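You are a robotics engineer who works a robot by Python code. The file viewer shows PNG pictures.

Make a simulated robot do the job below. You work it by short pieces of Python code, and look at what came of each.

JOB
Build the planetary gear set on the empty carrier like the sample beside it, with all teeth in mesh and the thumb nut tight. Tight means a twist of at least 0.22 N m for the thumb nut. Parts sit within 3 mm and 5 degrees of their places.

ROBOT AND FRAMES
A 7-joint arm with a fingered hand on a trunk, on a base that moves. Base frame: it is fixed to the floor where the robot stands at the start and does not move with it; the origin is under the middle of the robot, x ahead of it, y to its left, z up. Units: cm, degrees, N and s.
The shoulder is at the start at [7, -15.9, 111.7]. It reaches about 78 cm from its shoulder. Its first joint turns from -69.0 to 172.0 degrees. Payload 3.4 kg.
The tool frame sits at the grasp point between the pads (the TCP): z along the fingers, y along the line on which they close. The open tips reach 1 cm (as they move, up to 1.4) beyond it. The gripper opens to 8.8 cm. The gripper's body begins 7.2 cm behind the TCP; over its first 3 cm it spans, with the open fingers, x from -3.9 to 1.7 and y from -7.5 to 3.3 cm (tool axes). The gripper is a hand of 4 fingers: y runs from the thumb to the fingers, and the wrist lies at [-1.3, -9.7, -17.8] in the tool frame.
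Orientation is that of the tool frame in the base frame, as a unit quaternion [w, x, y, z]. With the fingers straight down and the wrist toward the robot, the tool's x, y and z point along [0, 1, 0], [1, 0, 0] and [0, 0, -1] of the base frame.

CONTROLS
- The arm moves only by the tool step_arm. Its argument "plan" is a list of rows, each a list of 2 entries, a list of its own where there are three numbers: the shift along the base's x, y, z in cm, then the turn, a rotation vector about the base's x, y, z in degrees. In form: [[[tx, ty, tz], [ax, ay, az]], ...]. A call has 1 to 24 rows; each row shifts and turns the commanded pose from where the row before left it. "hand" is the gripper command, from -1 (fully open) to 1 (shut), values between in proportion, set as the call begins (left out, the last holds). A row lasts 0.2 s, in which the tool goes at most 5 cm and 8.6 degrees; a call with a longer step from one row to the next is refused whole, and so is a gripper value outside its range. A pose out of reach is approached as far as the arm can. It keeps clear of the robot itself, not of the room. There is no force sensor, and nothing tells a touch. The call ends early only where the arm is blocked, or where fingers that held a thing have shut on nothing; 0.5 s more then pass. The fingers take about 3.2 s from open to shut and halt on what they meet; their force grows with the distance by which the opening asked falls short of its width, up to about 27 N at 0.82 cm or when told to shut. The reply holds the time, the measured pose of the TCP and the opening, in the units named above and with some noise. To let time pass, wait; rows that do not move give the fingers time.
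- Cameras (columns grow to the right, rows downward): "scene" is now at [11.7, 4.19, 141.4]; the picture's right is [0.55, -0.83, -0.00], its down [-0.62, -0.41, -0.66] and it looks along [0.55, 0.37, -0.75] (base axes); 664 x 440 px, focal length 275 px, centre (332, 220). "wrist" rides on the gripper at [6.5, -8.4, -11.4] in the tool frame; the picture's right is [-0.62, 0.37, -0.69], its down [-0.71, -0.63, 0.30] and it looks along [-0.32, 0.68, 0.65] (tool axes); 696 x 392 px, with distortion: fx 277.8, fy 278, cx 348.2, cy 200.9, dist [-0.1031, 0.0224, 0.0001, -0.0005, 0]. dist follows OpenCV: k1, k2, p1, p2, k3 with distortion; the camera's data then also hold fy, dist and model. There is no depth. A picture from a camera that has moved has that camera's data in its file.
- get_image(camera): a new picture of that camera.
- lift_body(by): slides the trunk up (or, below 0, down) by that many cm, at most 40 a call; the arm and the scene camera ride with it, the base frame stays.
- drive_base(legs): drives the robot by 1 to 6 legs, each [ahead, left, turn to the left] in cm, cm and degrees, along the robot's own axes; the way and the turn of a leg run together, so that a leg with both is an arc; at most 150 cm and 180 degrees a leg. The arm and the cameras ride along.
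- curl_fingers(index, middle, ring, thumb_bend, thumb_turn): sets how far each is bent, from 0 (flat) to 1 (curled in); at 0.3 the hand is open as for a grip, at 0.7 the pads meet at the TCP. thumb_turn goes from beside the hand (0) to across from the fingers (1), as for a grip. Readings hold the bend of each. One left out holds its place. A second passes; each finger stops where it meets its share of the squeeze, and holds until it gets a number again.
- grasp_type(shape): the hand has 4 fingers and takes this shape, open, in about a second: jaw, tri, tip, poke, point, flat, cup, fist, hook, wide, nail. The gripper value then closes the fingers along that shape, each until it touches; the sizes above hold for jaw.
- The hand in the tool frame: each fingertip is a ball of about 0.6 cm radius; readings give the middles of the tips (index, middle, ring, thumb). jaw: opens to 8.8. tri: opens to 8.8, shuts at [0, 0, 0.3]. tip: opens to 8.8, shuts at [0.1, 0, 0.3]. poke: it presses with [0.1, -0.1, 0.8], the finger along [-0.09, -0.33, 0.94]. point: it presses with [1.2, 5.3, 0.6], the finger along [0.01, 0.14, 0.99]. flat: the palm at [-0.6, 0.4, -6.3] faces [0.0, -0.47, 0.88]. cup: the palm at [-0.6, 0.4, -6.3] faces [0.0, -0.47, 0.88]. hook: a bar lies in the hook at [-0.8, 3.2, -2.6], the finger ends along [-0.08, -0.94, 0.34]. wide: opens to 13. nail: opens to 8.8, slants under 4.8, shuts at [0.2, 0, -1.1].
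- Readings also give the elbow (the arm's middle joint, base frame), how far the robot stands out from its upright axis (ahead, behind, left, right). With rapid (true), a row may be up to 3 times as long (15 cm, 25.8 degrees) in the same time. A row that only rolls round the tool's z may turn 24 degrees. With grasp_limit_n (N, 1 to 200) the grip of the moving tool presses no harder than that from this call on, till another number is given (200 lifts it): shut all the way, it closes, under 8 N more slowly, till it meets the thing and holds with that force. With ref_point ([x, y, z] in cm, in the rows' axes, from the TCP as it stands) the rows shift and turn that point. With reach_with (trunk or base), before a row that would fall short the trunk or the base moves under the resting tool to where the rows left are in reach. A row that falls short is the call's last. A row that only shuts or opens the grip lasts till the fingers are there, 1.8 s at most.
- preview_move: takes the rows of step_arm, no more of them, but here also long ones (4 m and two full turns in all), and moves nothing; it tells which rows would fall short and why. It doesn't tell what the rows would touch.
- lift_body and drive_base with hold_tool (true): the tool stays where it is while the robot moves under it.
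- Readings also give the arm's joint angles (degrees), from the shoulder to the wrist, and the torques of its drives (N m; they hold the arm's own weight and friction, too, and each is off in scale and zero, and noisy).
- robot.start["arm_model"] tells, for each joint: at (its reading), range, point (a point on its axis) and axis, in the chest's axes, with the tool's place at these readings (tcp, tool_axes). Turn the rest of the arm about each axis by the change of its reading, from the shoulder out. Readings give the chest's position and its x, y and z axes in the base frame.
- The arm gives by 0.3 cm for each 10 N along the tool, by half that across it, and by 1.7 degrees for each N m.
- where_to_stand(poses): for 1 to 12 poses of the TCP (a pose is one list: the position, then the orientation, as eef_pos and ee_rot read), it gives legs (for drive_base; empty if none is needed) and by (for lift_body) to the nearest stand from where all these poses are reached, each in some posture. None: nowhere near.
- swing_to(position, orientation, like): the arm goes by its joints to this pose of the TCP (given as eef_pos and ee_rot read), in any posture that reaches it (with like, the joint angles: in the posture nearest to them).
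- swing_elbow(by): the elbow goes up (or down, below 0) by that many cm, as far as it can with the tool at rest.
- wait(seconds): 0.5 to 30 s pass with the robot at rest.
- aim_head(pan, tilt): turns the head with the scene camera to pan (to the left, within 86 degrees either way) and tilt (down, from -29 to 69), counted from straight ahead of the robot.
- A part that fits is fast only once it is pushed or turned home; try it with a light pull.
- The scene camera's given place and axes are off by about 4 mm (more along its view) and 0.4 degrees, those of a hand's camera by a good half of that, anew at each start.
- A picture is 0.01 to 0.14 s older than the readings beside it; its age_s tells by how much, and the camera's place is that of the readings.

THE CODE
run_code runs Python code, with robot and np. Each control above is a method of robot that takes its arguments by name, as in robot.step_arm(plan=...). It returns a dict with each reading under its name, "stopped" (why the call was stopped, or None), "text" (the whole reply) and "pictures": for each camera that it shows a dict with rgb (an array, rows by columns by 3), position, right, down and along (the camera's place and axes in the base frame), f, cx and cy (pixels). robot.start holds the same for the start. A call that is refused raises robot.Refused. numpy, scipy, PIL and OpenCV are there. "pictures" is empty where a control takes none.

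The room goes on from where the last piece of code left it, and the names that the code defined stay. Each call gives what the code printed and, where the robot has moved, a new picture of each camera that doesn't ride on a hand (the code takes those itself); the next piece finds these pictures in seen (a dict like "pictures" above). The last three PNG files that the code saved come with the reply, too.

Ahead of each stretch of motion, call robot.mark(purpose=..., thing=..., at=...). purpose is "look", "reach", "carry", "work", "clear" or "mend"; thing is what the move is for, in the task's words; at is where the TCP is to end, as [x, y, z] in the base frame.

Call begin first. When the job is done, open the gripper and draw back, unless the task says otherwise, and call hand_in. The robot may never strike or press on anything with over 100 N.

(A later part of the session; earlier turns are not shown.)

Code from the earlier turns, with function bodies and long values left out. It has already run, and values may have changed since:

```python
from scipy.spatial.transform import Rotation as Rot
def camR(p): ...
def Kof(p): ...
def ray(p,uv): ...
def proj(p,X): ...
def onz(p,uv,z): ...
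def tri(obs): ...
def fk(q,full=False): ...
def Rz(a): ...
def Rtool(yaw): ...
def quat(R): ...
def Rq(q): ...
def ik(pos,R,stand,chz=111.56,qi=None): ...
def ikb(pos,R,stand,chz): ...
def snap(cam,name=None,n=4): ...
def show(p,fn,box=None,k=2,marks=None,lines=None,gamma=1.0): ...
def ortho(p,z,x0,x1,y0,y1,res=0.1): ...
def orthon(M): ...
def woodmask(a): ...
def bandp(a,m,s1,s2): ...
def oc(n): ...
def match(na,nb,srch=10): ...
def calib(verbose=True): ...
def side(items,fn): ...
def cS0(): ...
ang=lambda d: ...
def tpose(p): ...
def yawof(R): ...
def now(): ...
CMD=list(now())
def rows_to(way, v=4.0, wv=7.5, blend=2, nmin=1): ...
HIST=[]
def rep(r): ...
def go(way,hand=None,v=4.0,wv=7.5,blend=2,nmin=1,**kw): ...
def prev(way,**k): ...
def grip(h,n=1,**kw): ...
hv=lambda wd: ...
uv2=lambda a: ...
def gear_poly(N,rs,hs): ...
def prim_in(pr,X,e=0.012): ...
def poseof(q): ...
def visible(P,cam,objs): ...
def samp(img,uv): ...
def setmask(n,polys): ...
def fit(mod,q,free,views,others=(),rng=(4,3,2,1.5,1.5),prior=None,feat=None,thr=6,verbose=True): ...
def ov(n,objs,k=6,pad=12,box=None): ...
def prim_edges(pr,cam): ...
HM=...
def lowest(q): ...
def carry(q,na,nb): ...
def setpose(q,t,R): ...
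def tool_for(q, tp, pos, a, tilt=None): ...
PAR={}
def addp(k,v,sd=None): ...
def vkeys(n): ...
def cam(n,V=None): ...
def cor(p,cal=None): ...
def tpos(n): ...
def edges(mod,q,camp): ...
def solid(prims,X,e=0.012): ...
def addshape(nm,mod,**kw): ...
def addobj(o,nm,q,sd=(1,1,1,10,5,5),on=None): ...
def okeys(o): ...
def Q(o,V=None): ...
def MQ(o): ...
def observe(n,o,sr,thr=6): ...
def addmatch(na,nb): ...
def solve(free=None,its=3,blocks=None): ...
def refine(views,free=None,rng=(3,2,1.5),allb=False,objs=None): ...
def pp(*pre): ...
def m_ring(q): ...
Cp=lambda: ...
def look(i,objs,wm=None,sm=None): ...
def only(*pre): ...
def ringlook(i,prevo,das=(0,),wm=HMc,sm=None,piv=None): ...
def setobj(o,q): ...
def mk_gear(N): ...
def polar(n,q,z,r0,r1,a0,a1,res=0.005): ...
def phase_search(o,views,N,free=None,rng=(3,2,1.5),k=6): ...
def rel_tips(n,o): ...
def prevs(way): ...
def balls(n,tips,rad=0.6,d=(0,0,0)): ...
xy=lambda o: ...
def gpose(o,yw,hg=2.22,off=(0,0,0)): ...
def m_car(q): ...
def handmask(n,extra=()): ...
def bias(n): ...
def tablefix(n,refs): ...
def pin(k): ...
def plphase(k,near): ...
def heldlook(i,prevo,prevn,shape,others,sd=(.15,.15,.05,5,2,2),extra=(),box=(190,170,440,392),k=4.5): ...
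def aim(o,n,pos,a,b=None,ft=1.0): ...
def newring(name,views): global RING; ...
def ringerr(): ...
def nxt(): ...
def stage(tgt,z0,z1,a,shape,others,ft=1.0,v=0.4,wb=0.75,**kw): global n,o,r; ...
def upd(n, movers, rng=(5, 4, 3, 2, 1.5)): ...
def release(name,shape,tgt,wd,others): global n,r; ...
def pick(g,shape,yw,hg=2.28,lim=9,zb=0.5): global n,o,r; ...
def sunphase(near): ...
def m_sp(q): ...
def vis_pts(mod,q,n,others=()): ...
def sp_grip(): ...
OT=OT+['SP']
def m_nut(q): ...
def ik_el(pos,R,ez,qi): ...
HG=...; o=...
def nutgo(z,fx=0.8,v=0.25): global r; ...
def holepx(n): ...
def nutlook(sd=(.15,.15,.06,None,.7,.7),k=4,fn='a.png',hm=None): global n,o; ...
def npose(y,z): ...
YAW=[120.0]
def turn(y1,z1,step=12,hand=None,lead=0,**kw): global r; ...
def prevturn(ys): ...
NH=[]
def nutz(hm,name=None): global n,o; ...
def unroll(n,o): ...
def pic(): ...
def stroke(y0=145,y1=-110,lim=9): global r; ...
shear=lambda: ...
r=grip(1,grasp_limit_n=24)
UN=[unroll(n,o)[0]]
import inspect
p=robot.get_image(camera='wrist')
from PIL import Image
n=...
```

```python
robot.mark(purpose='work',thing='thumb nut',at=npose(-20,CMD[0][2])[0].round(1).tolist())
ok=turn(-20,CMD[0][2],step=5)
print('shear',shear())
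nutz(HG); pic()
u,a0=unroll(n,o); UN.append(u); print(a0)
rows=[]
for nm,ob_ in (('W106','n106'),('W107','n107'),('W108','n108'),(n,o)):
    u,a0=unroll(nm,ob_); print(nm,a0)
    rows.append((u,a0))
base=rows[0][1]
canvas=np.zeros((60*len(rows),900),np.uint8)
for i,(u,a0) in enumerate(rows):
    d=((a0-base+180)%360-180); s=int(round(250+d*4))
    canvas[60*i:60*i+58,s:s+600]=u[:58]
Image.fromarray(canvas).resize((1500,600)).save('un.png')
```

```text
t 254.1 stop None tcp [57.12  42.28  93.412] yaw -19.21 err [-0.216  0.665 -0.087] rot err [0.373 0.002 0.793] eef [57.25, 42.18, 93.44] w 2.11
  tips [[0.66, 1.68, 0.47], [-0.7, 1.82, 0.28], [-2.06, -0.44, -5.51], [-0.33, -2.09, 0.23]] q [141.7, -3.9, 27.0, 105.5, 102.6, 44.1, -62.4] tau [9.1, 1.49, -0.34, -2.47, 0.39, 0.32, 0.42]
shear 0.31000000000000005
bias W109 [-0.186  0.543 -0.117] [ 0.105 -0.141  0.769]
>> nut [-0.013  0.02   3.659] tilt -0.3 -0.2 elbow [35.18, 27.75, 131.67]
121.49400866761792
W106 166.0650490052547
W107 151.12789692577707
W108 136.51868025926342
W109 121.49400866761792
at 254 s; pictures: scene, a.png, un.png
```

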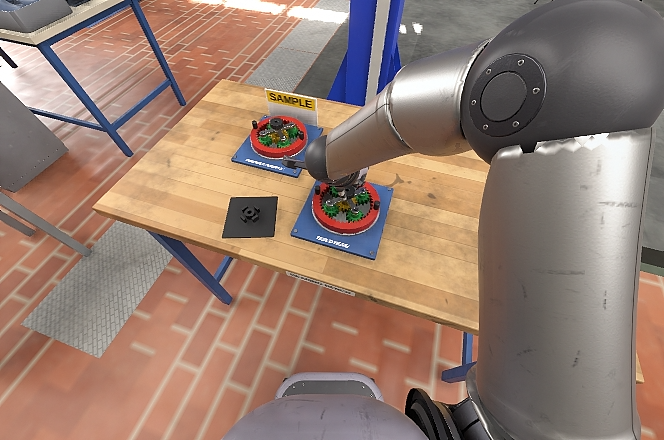

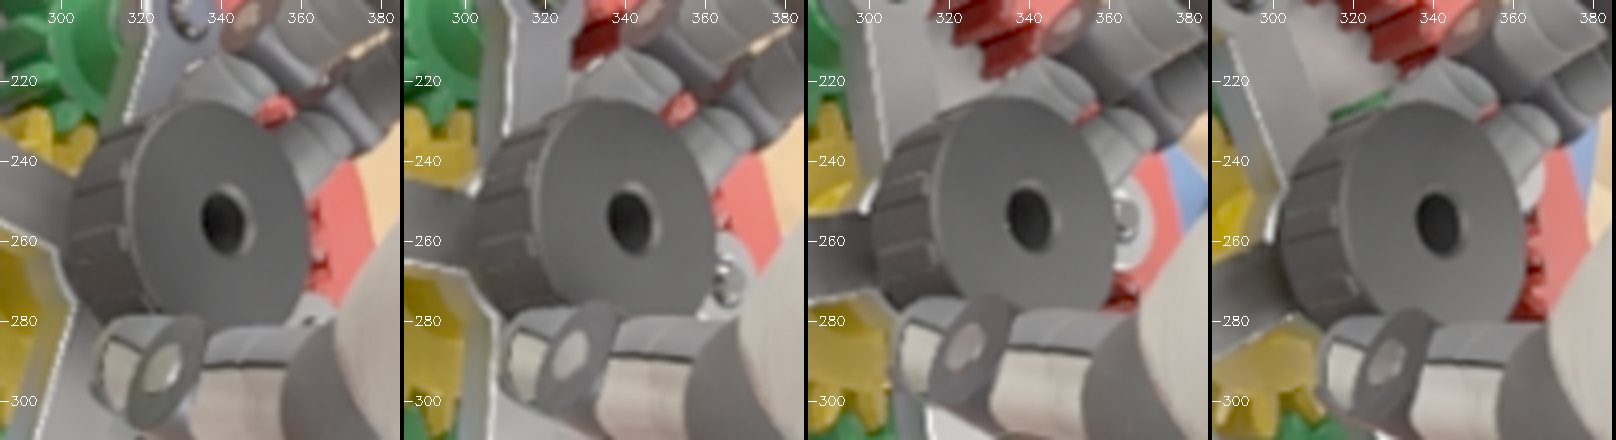

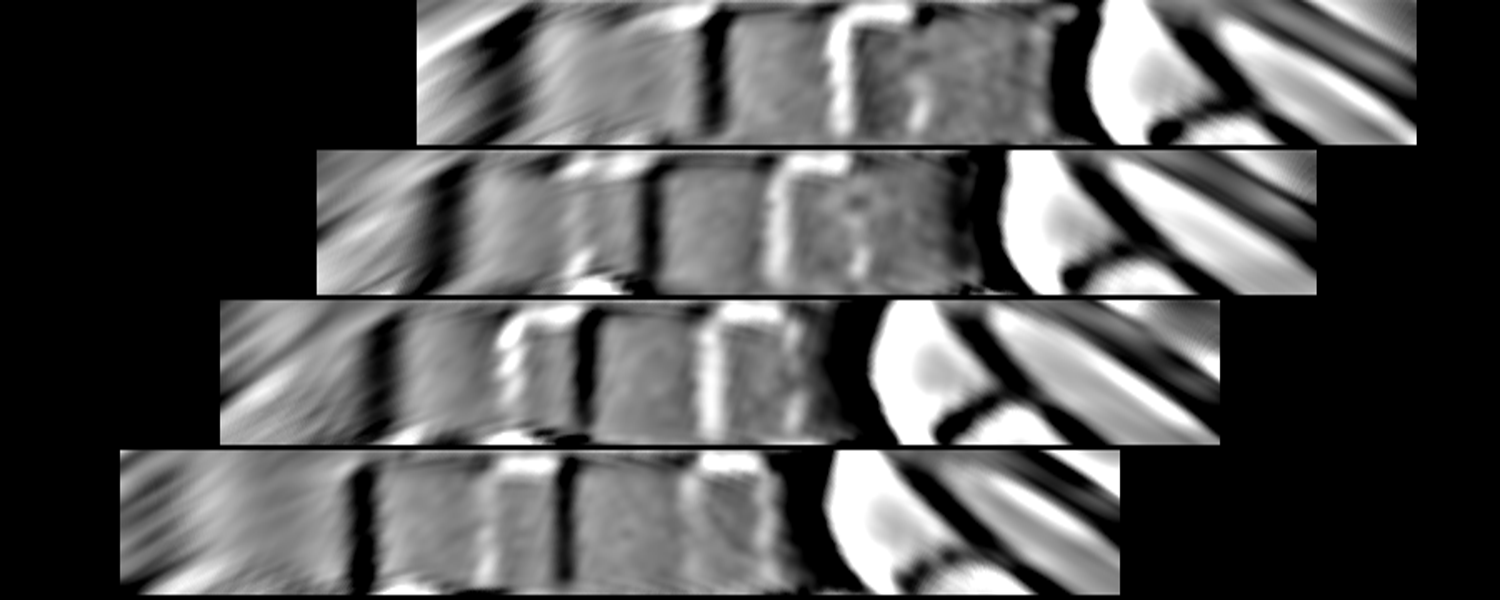

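```python
P0=CMD[0].copy()
way=[(P0+[0,0,7],Rtool(-20)),(np.array([56,22,106.]),Rtool(-10))]
print(prevs(way))
way2=[(P0+[0,0,7],Rtool(-20)),(np.array([55,18,106.]),Rtool(10))]
print(prevs(way2))
```

```text
every row is in reach
every row is in reach
at 254 s; pictures: scene
```

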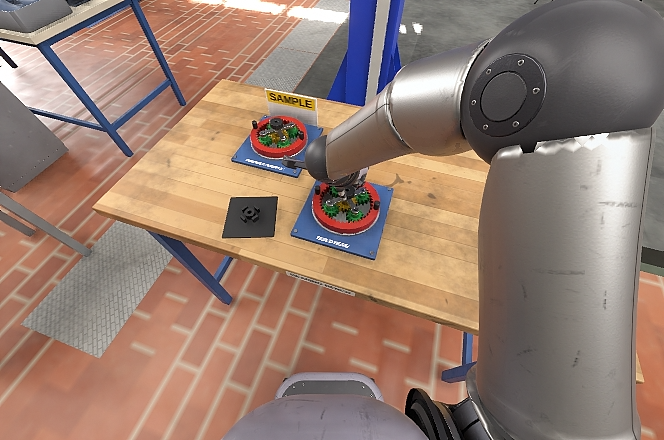

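```python
robot.mark(purpose='clear',thing='thumb nut',at=[56,24,105])
r=grip(hv(5))
fin1=robot.get_image(camera='wrist')['pictures']['wrist']
Image.fromarray(fin1['rgb']).resize((1392,784),Image.LANCZOS).save('fin1.png')
try: nutz(HM)
except Exception as e: print('fit',e)
if r['width']>4.0:
    r=go([(P0+[0,0,7],Rtool(-20)),(np.array([56,24,105.]),Rtool(-20))],hand=-1)
fin2=robot.get_image(camera='wrist')['pictures']['wrist']
Image.fromarray(fin2['rgb']).resize((1392,784),Image.LANCZOS).save('fin2.png')
fs=robot.get_image(camera='scene')['pictures']['scene']
Image.fromarray(fs['rgb'][80:270,210:410]).resize((1200,1140),Image.LANCZOS).save('fin3.png')
```

```text
t 255.4 stop None tcp [57.052 42.178 93.347] yaw -20.12 err [-0.284  0.563 -0.152] rot err [ 0.221  0.186 -0.121] eef [57.11, 42.17, 93.44] w 4.99
  tips [[0.77, 3.02, 0.3], [-0.7, 3.08, 0.34], [-2.14, -0.55, -4.73], [-0.12, -3.17, 0.14]] q [141.6, -4.0, 27.2, 105.3, 103.2, 44.7, -62.2] tau [10.23, 1.97, -0.47, -3.13, -0.25, 0.19, 0.09]
bias W110 [-0.274  0.522 -0.111] [ 0.084 -0.015 -0.083]
>> nut [-0.019  0.027  3.682] tilt -0.4 -0.1 elbow [34.74, 27.89, 132.02]
t 257.8 stop None tcp [ 55.703  24.535 104.973] yaw -20.04 err [-0.297  0.535 -0.027] rot err [ 0.216  0.14  -0.038] eef [55.86, 24.54, 104.85] w 8.2
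  tips [[0.82, 4.81, 0.27], [-0.74, 4.89, 0.32], [-2.14, -0.55, -4.73], [0.02, -4.99, 0.04]] q [169.5, 31.8, 16.5, 123.5, 98.0, 54.6, -87.2] tau [6.33, -3.23, 1.79, -3.69, -0.37, 0.07, 0.16]
at 258 s; pictures: scene, fin1.png, fin2.png, fin3.png
```

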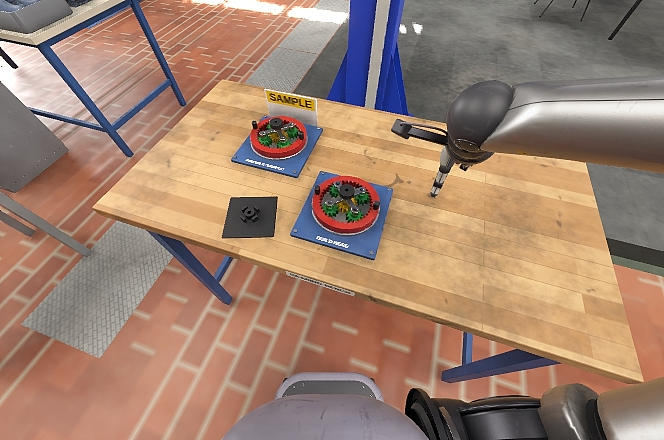

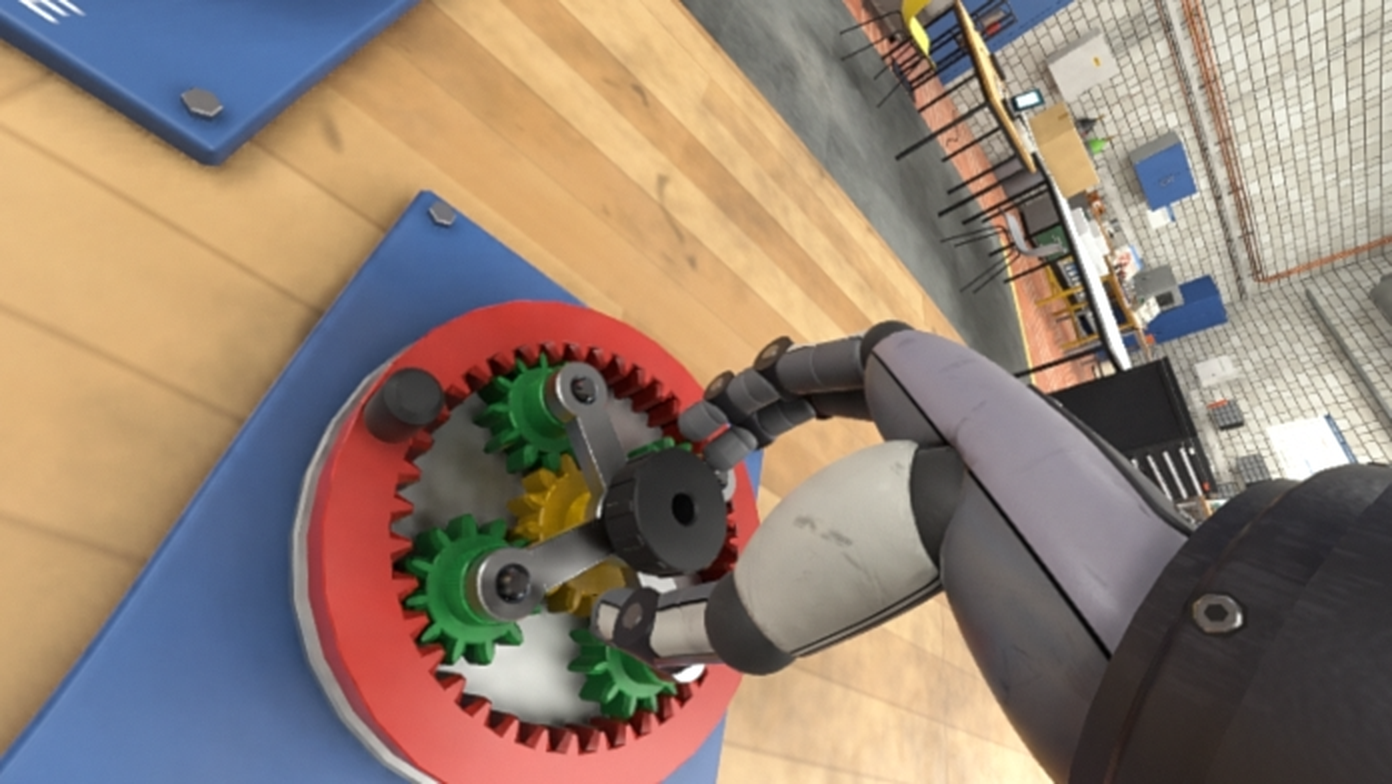

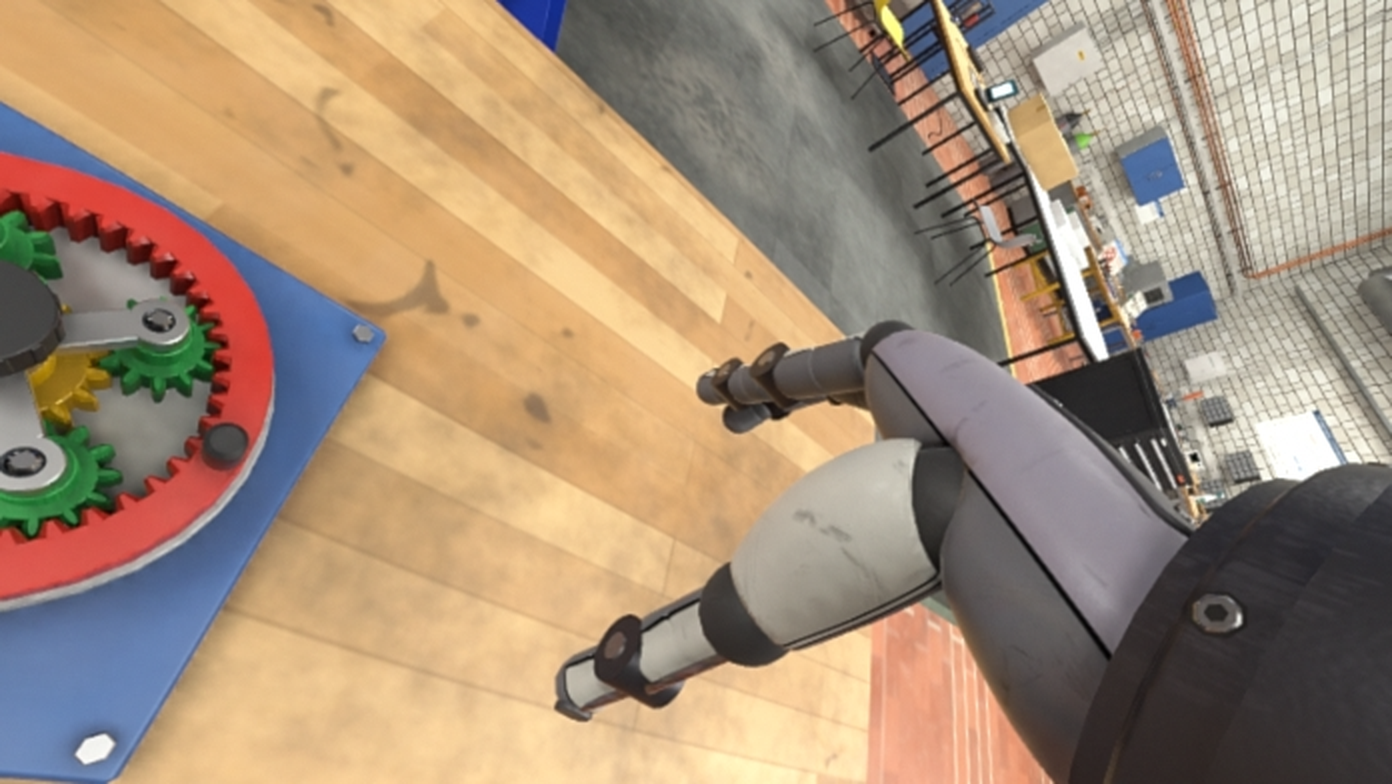

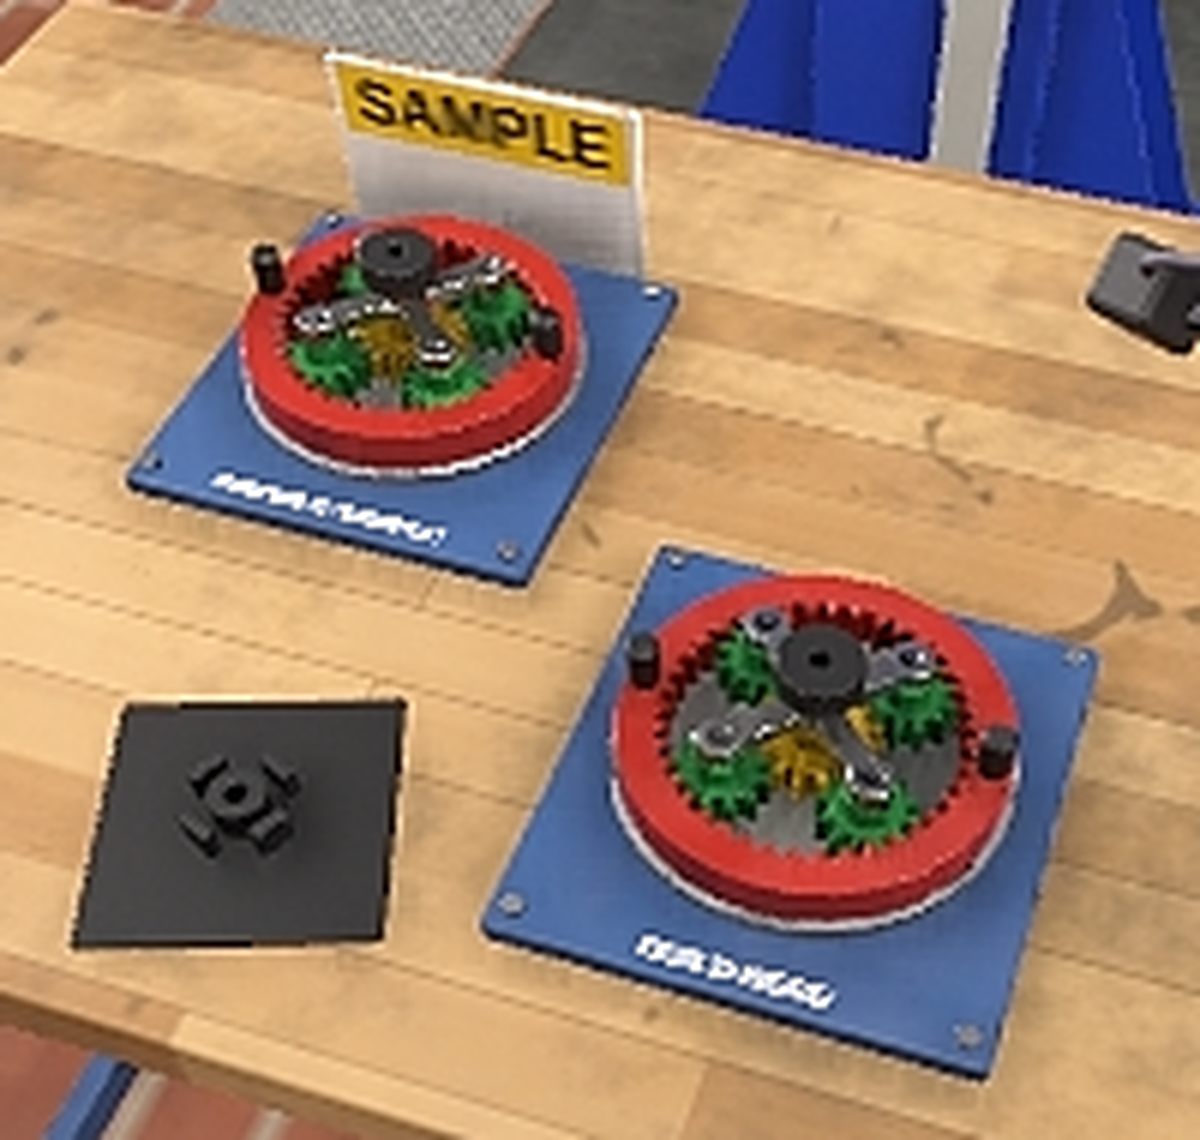

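```python
s=robot.start['pictures']['scene']['rgb']
Image.fromarray(s).resize((1992,1320),Image.LANCZOS).crop((300,100,1900,1100)).save('start_cmp.png')
for ob_ in OT+[o]:
    try:
        q=Q(ob_); print(ob_,(poseof(q)[0]-Cp()).round(2),{k:round(float(q[k]),1) for k in ('a','tx','ty') if k in q})
    except Exception as e: print(ob_,e)
```

```text
C [0. 0. 0.] {'a': 41.5, 'tx': 0.0, 'ty': 0.0}
R36 [-0.    0.02  0.17] {'a': 86.5, 'tx': 0.0, 'ty': 0.0}
P1 [-2.76  3.17  0.05] {'a': 27.6, 'tx': 0.0, 'ty': 0.0}
P3 [ 2.77 -3.14  0.05] {'a': 26.5, 'tx': 0.0, 'ty': 0.0}
P0 [3.18 2.79 0.03] {'a': 27.4, 'tx': 0.0, 'ty': 0.0}
P2 [-3.15 -2.78  0.04] {'a': 26.9, 'tx': 0.0, 'ty': 0.0}
SUN [ 0.03 -0.01  0.03] {'a': -3.5, 'tx': 0.0, 'ty': 0.0}
SP [-0.03  0.05  2.91] {'a': 41.4, 'tx': -0.3, 'ty': -0.2}
n110 [-0.02  0.03  3.68] {'a': 0.0, 'tx': -0.4, 'ty': -0.1}
at 258 s; pictures: start_cmp.png
```

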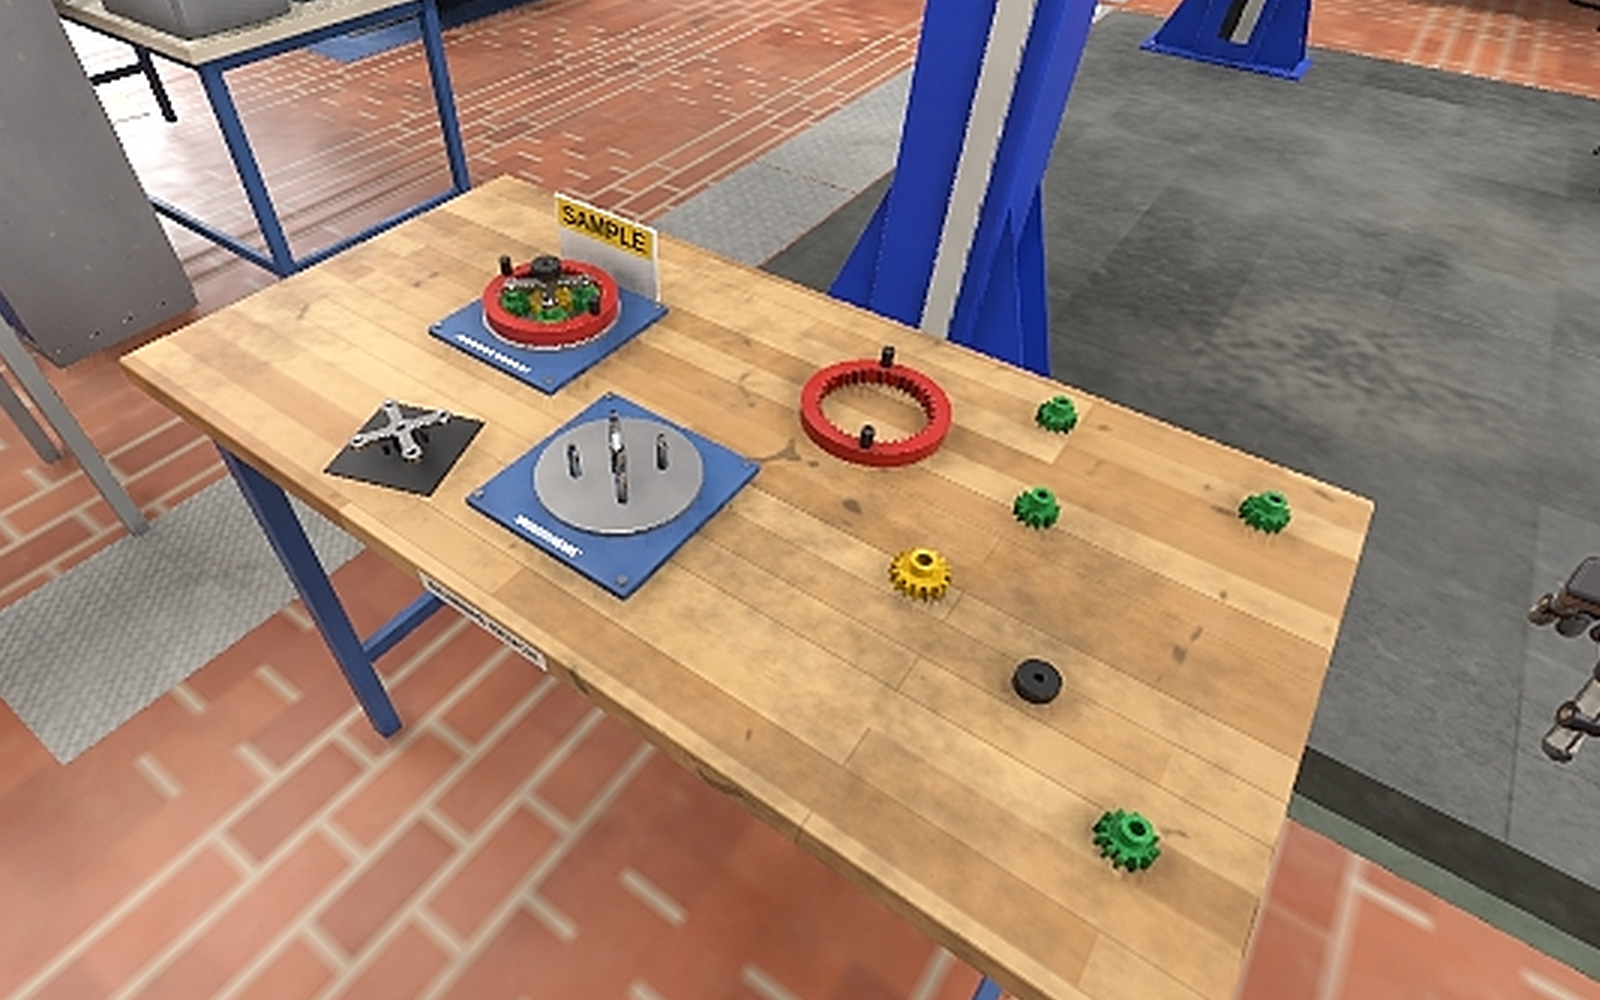

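```python
print({k:round(float(v),3) for k,v in PAR.items() if k.startswith('ring') or k.startswith('R36') or k.startswith('C.')})
a=Image.fromarray(fin1['rgb'][140:392,130:400]).resize((1080,1008),Image.LANCZOS)
b=Image.fromarray(fin2['rgb'][70:322,0:150]).resize((600,1008),Image.LANCZOS)
c=Image.new('RGB',(1690,1008));c.paste(a,(0,0));c.paste(b,(1090,0));c.save('zoomfin.png')
```

```text
{'ring:ro': 7.894, 'ring:h': 1.802, 'ring:ch': 0.198, 'ring:r0': 6.364, 'ring:r2': 5.815, 'ring:h0': 0.418, 'ring:h2': 0.118, 'ring:r3': 5.825, 'ring:h3': 0.179, 'ring:h4': 0.033, 'ring:rk': 7.134, 'ring:kr': 0.686, 'ring:hk': 3.796, 'C.x': 57.051, 'C.y': 42.256, 'C.z': 87.923, 'C.a': 41.498, 'C.tx': 0.0, 'C.ty': 0.0, 'R36.x': 57.05, 'R36.y': 42.272, 'R36.z': 0.172, 'R36.a': 86.534, 'R36.tx': 0.0, 'R36.ty': 0.0}
at 258 s; pictures: zoomfin.png
```

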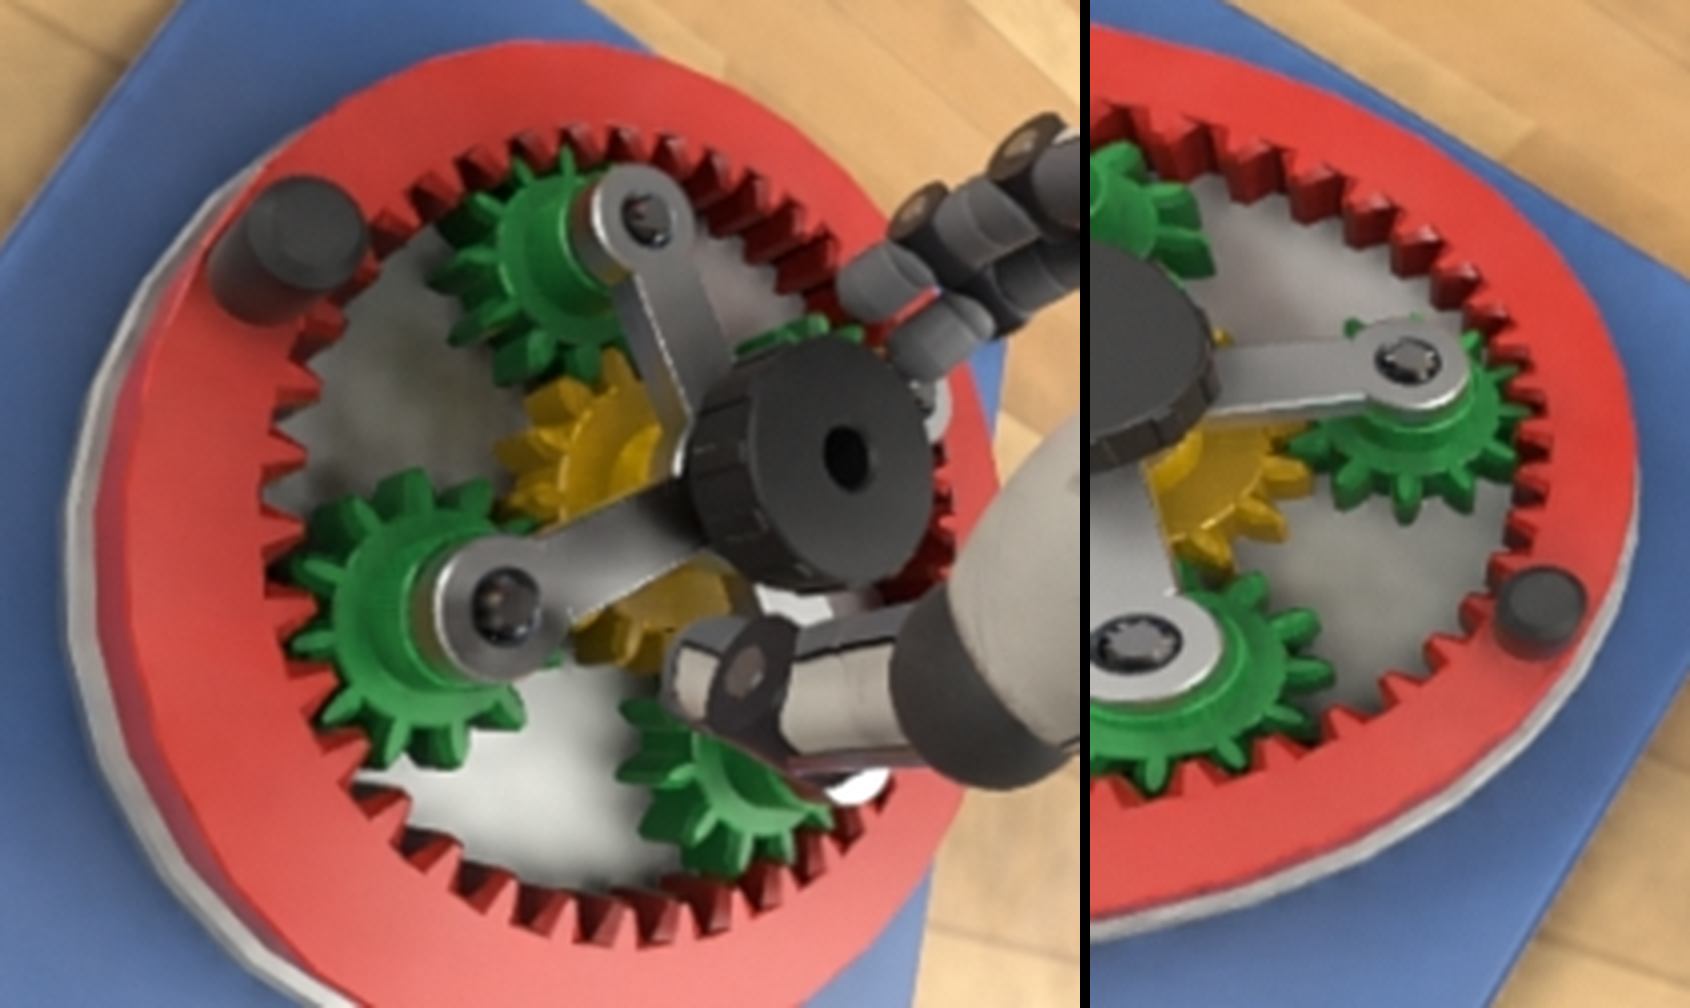

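Request:
hand_in()

```text
Handed in.
```

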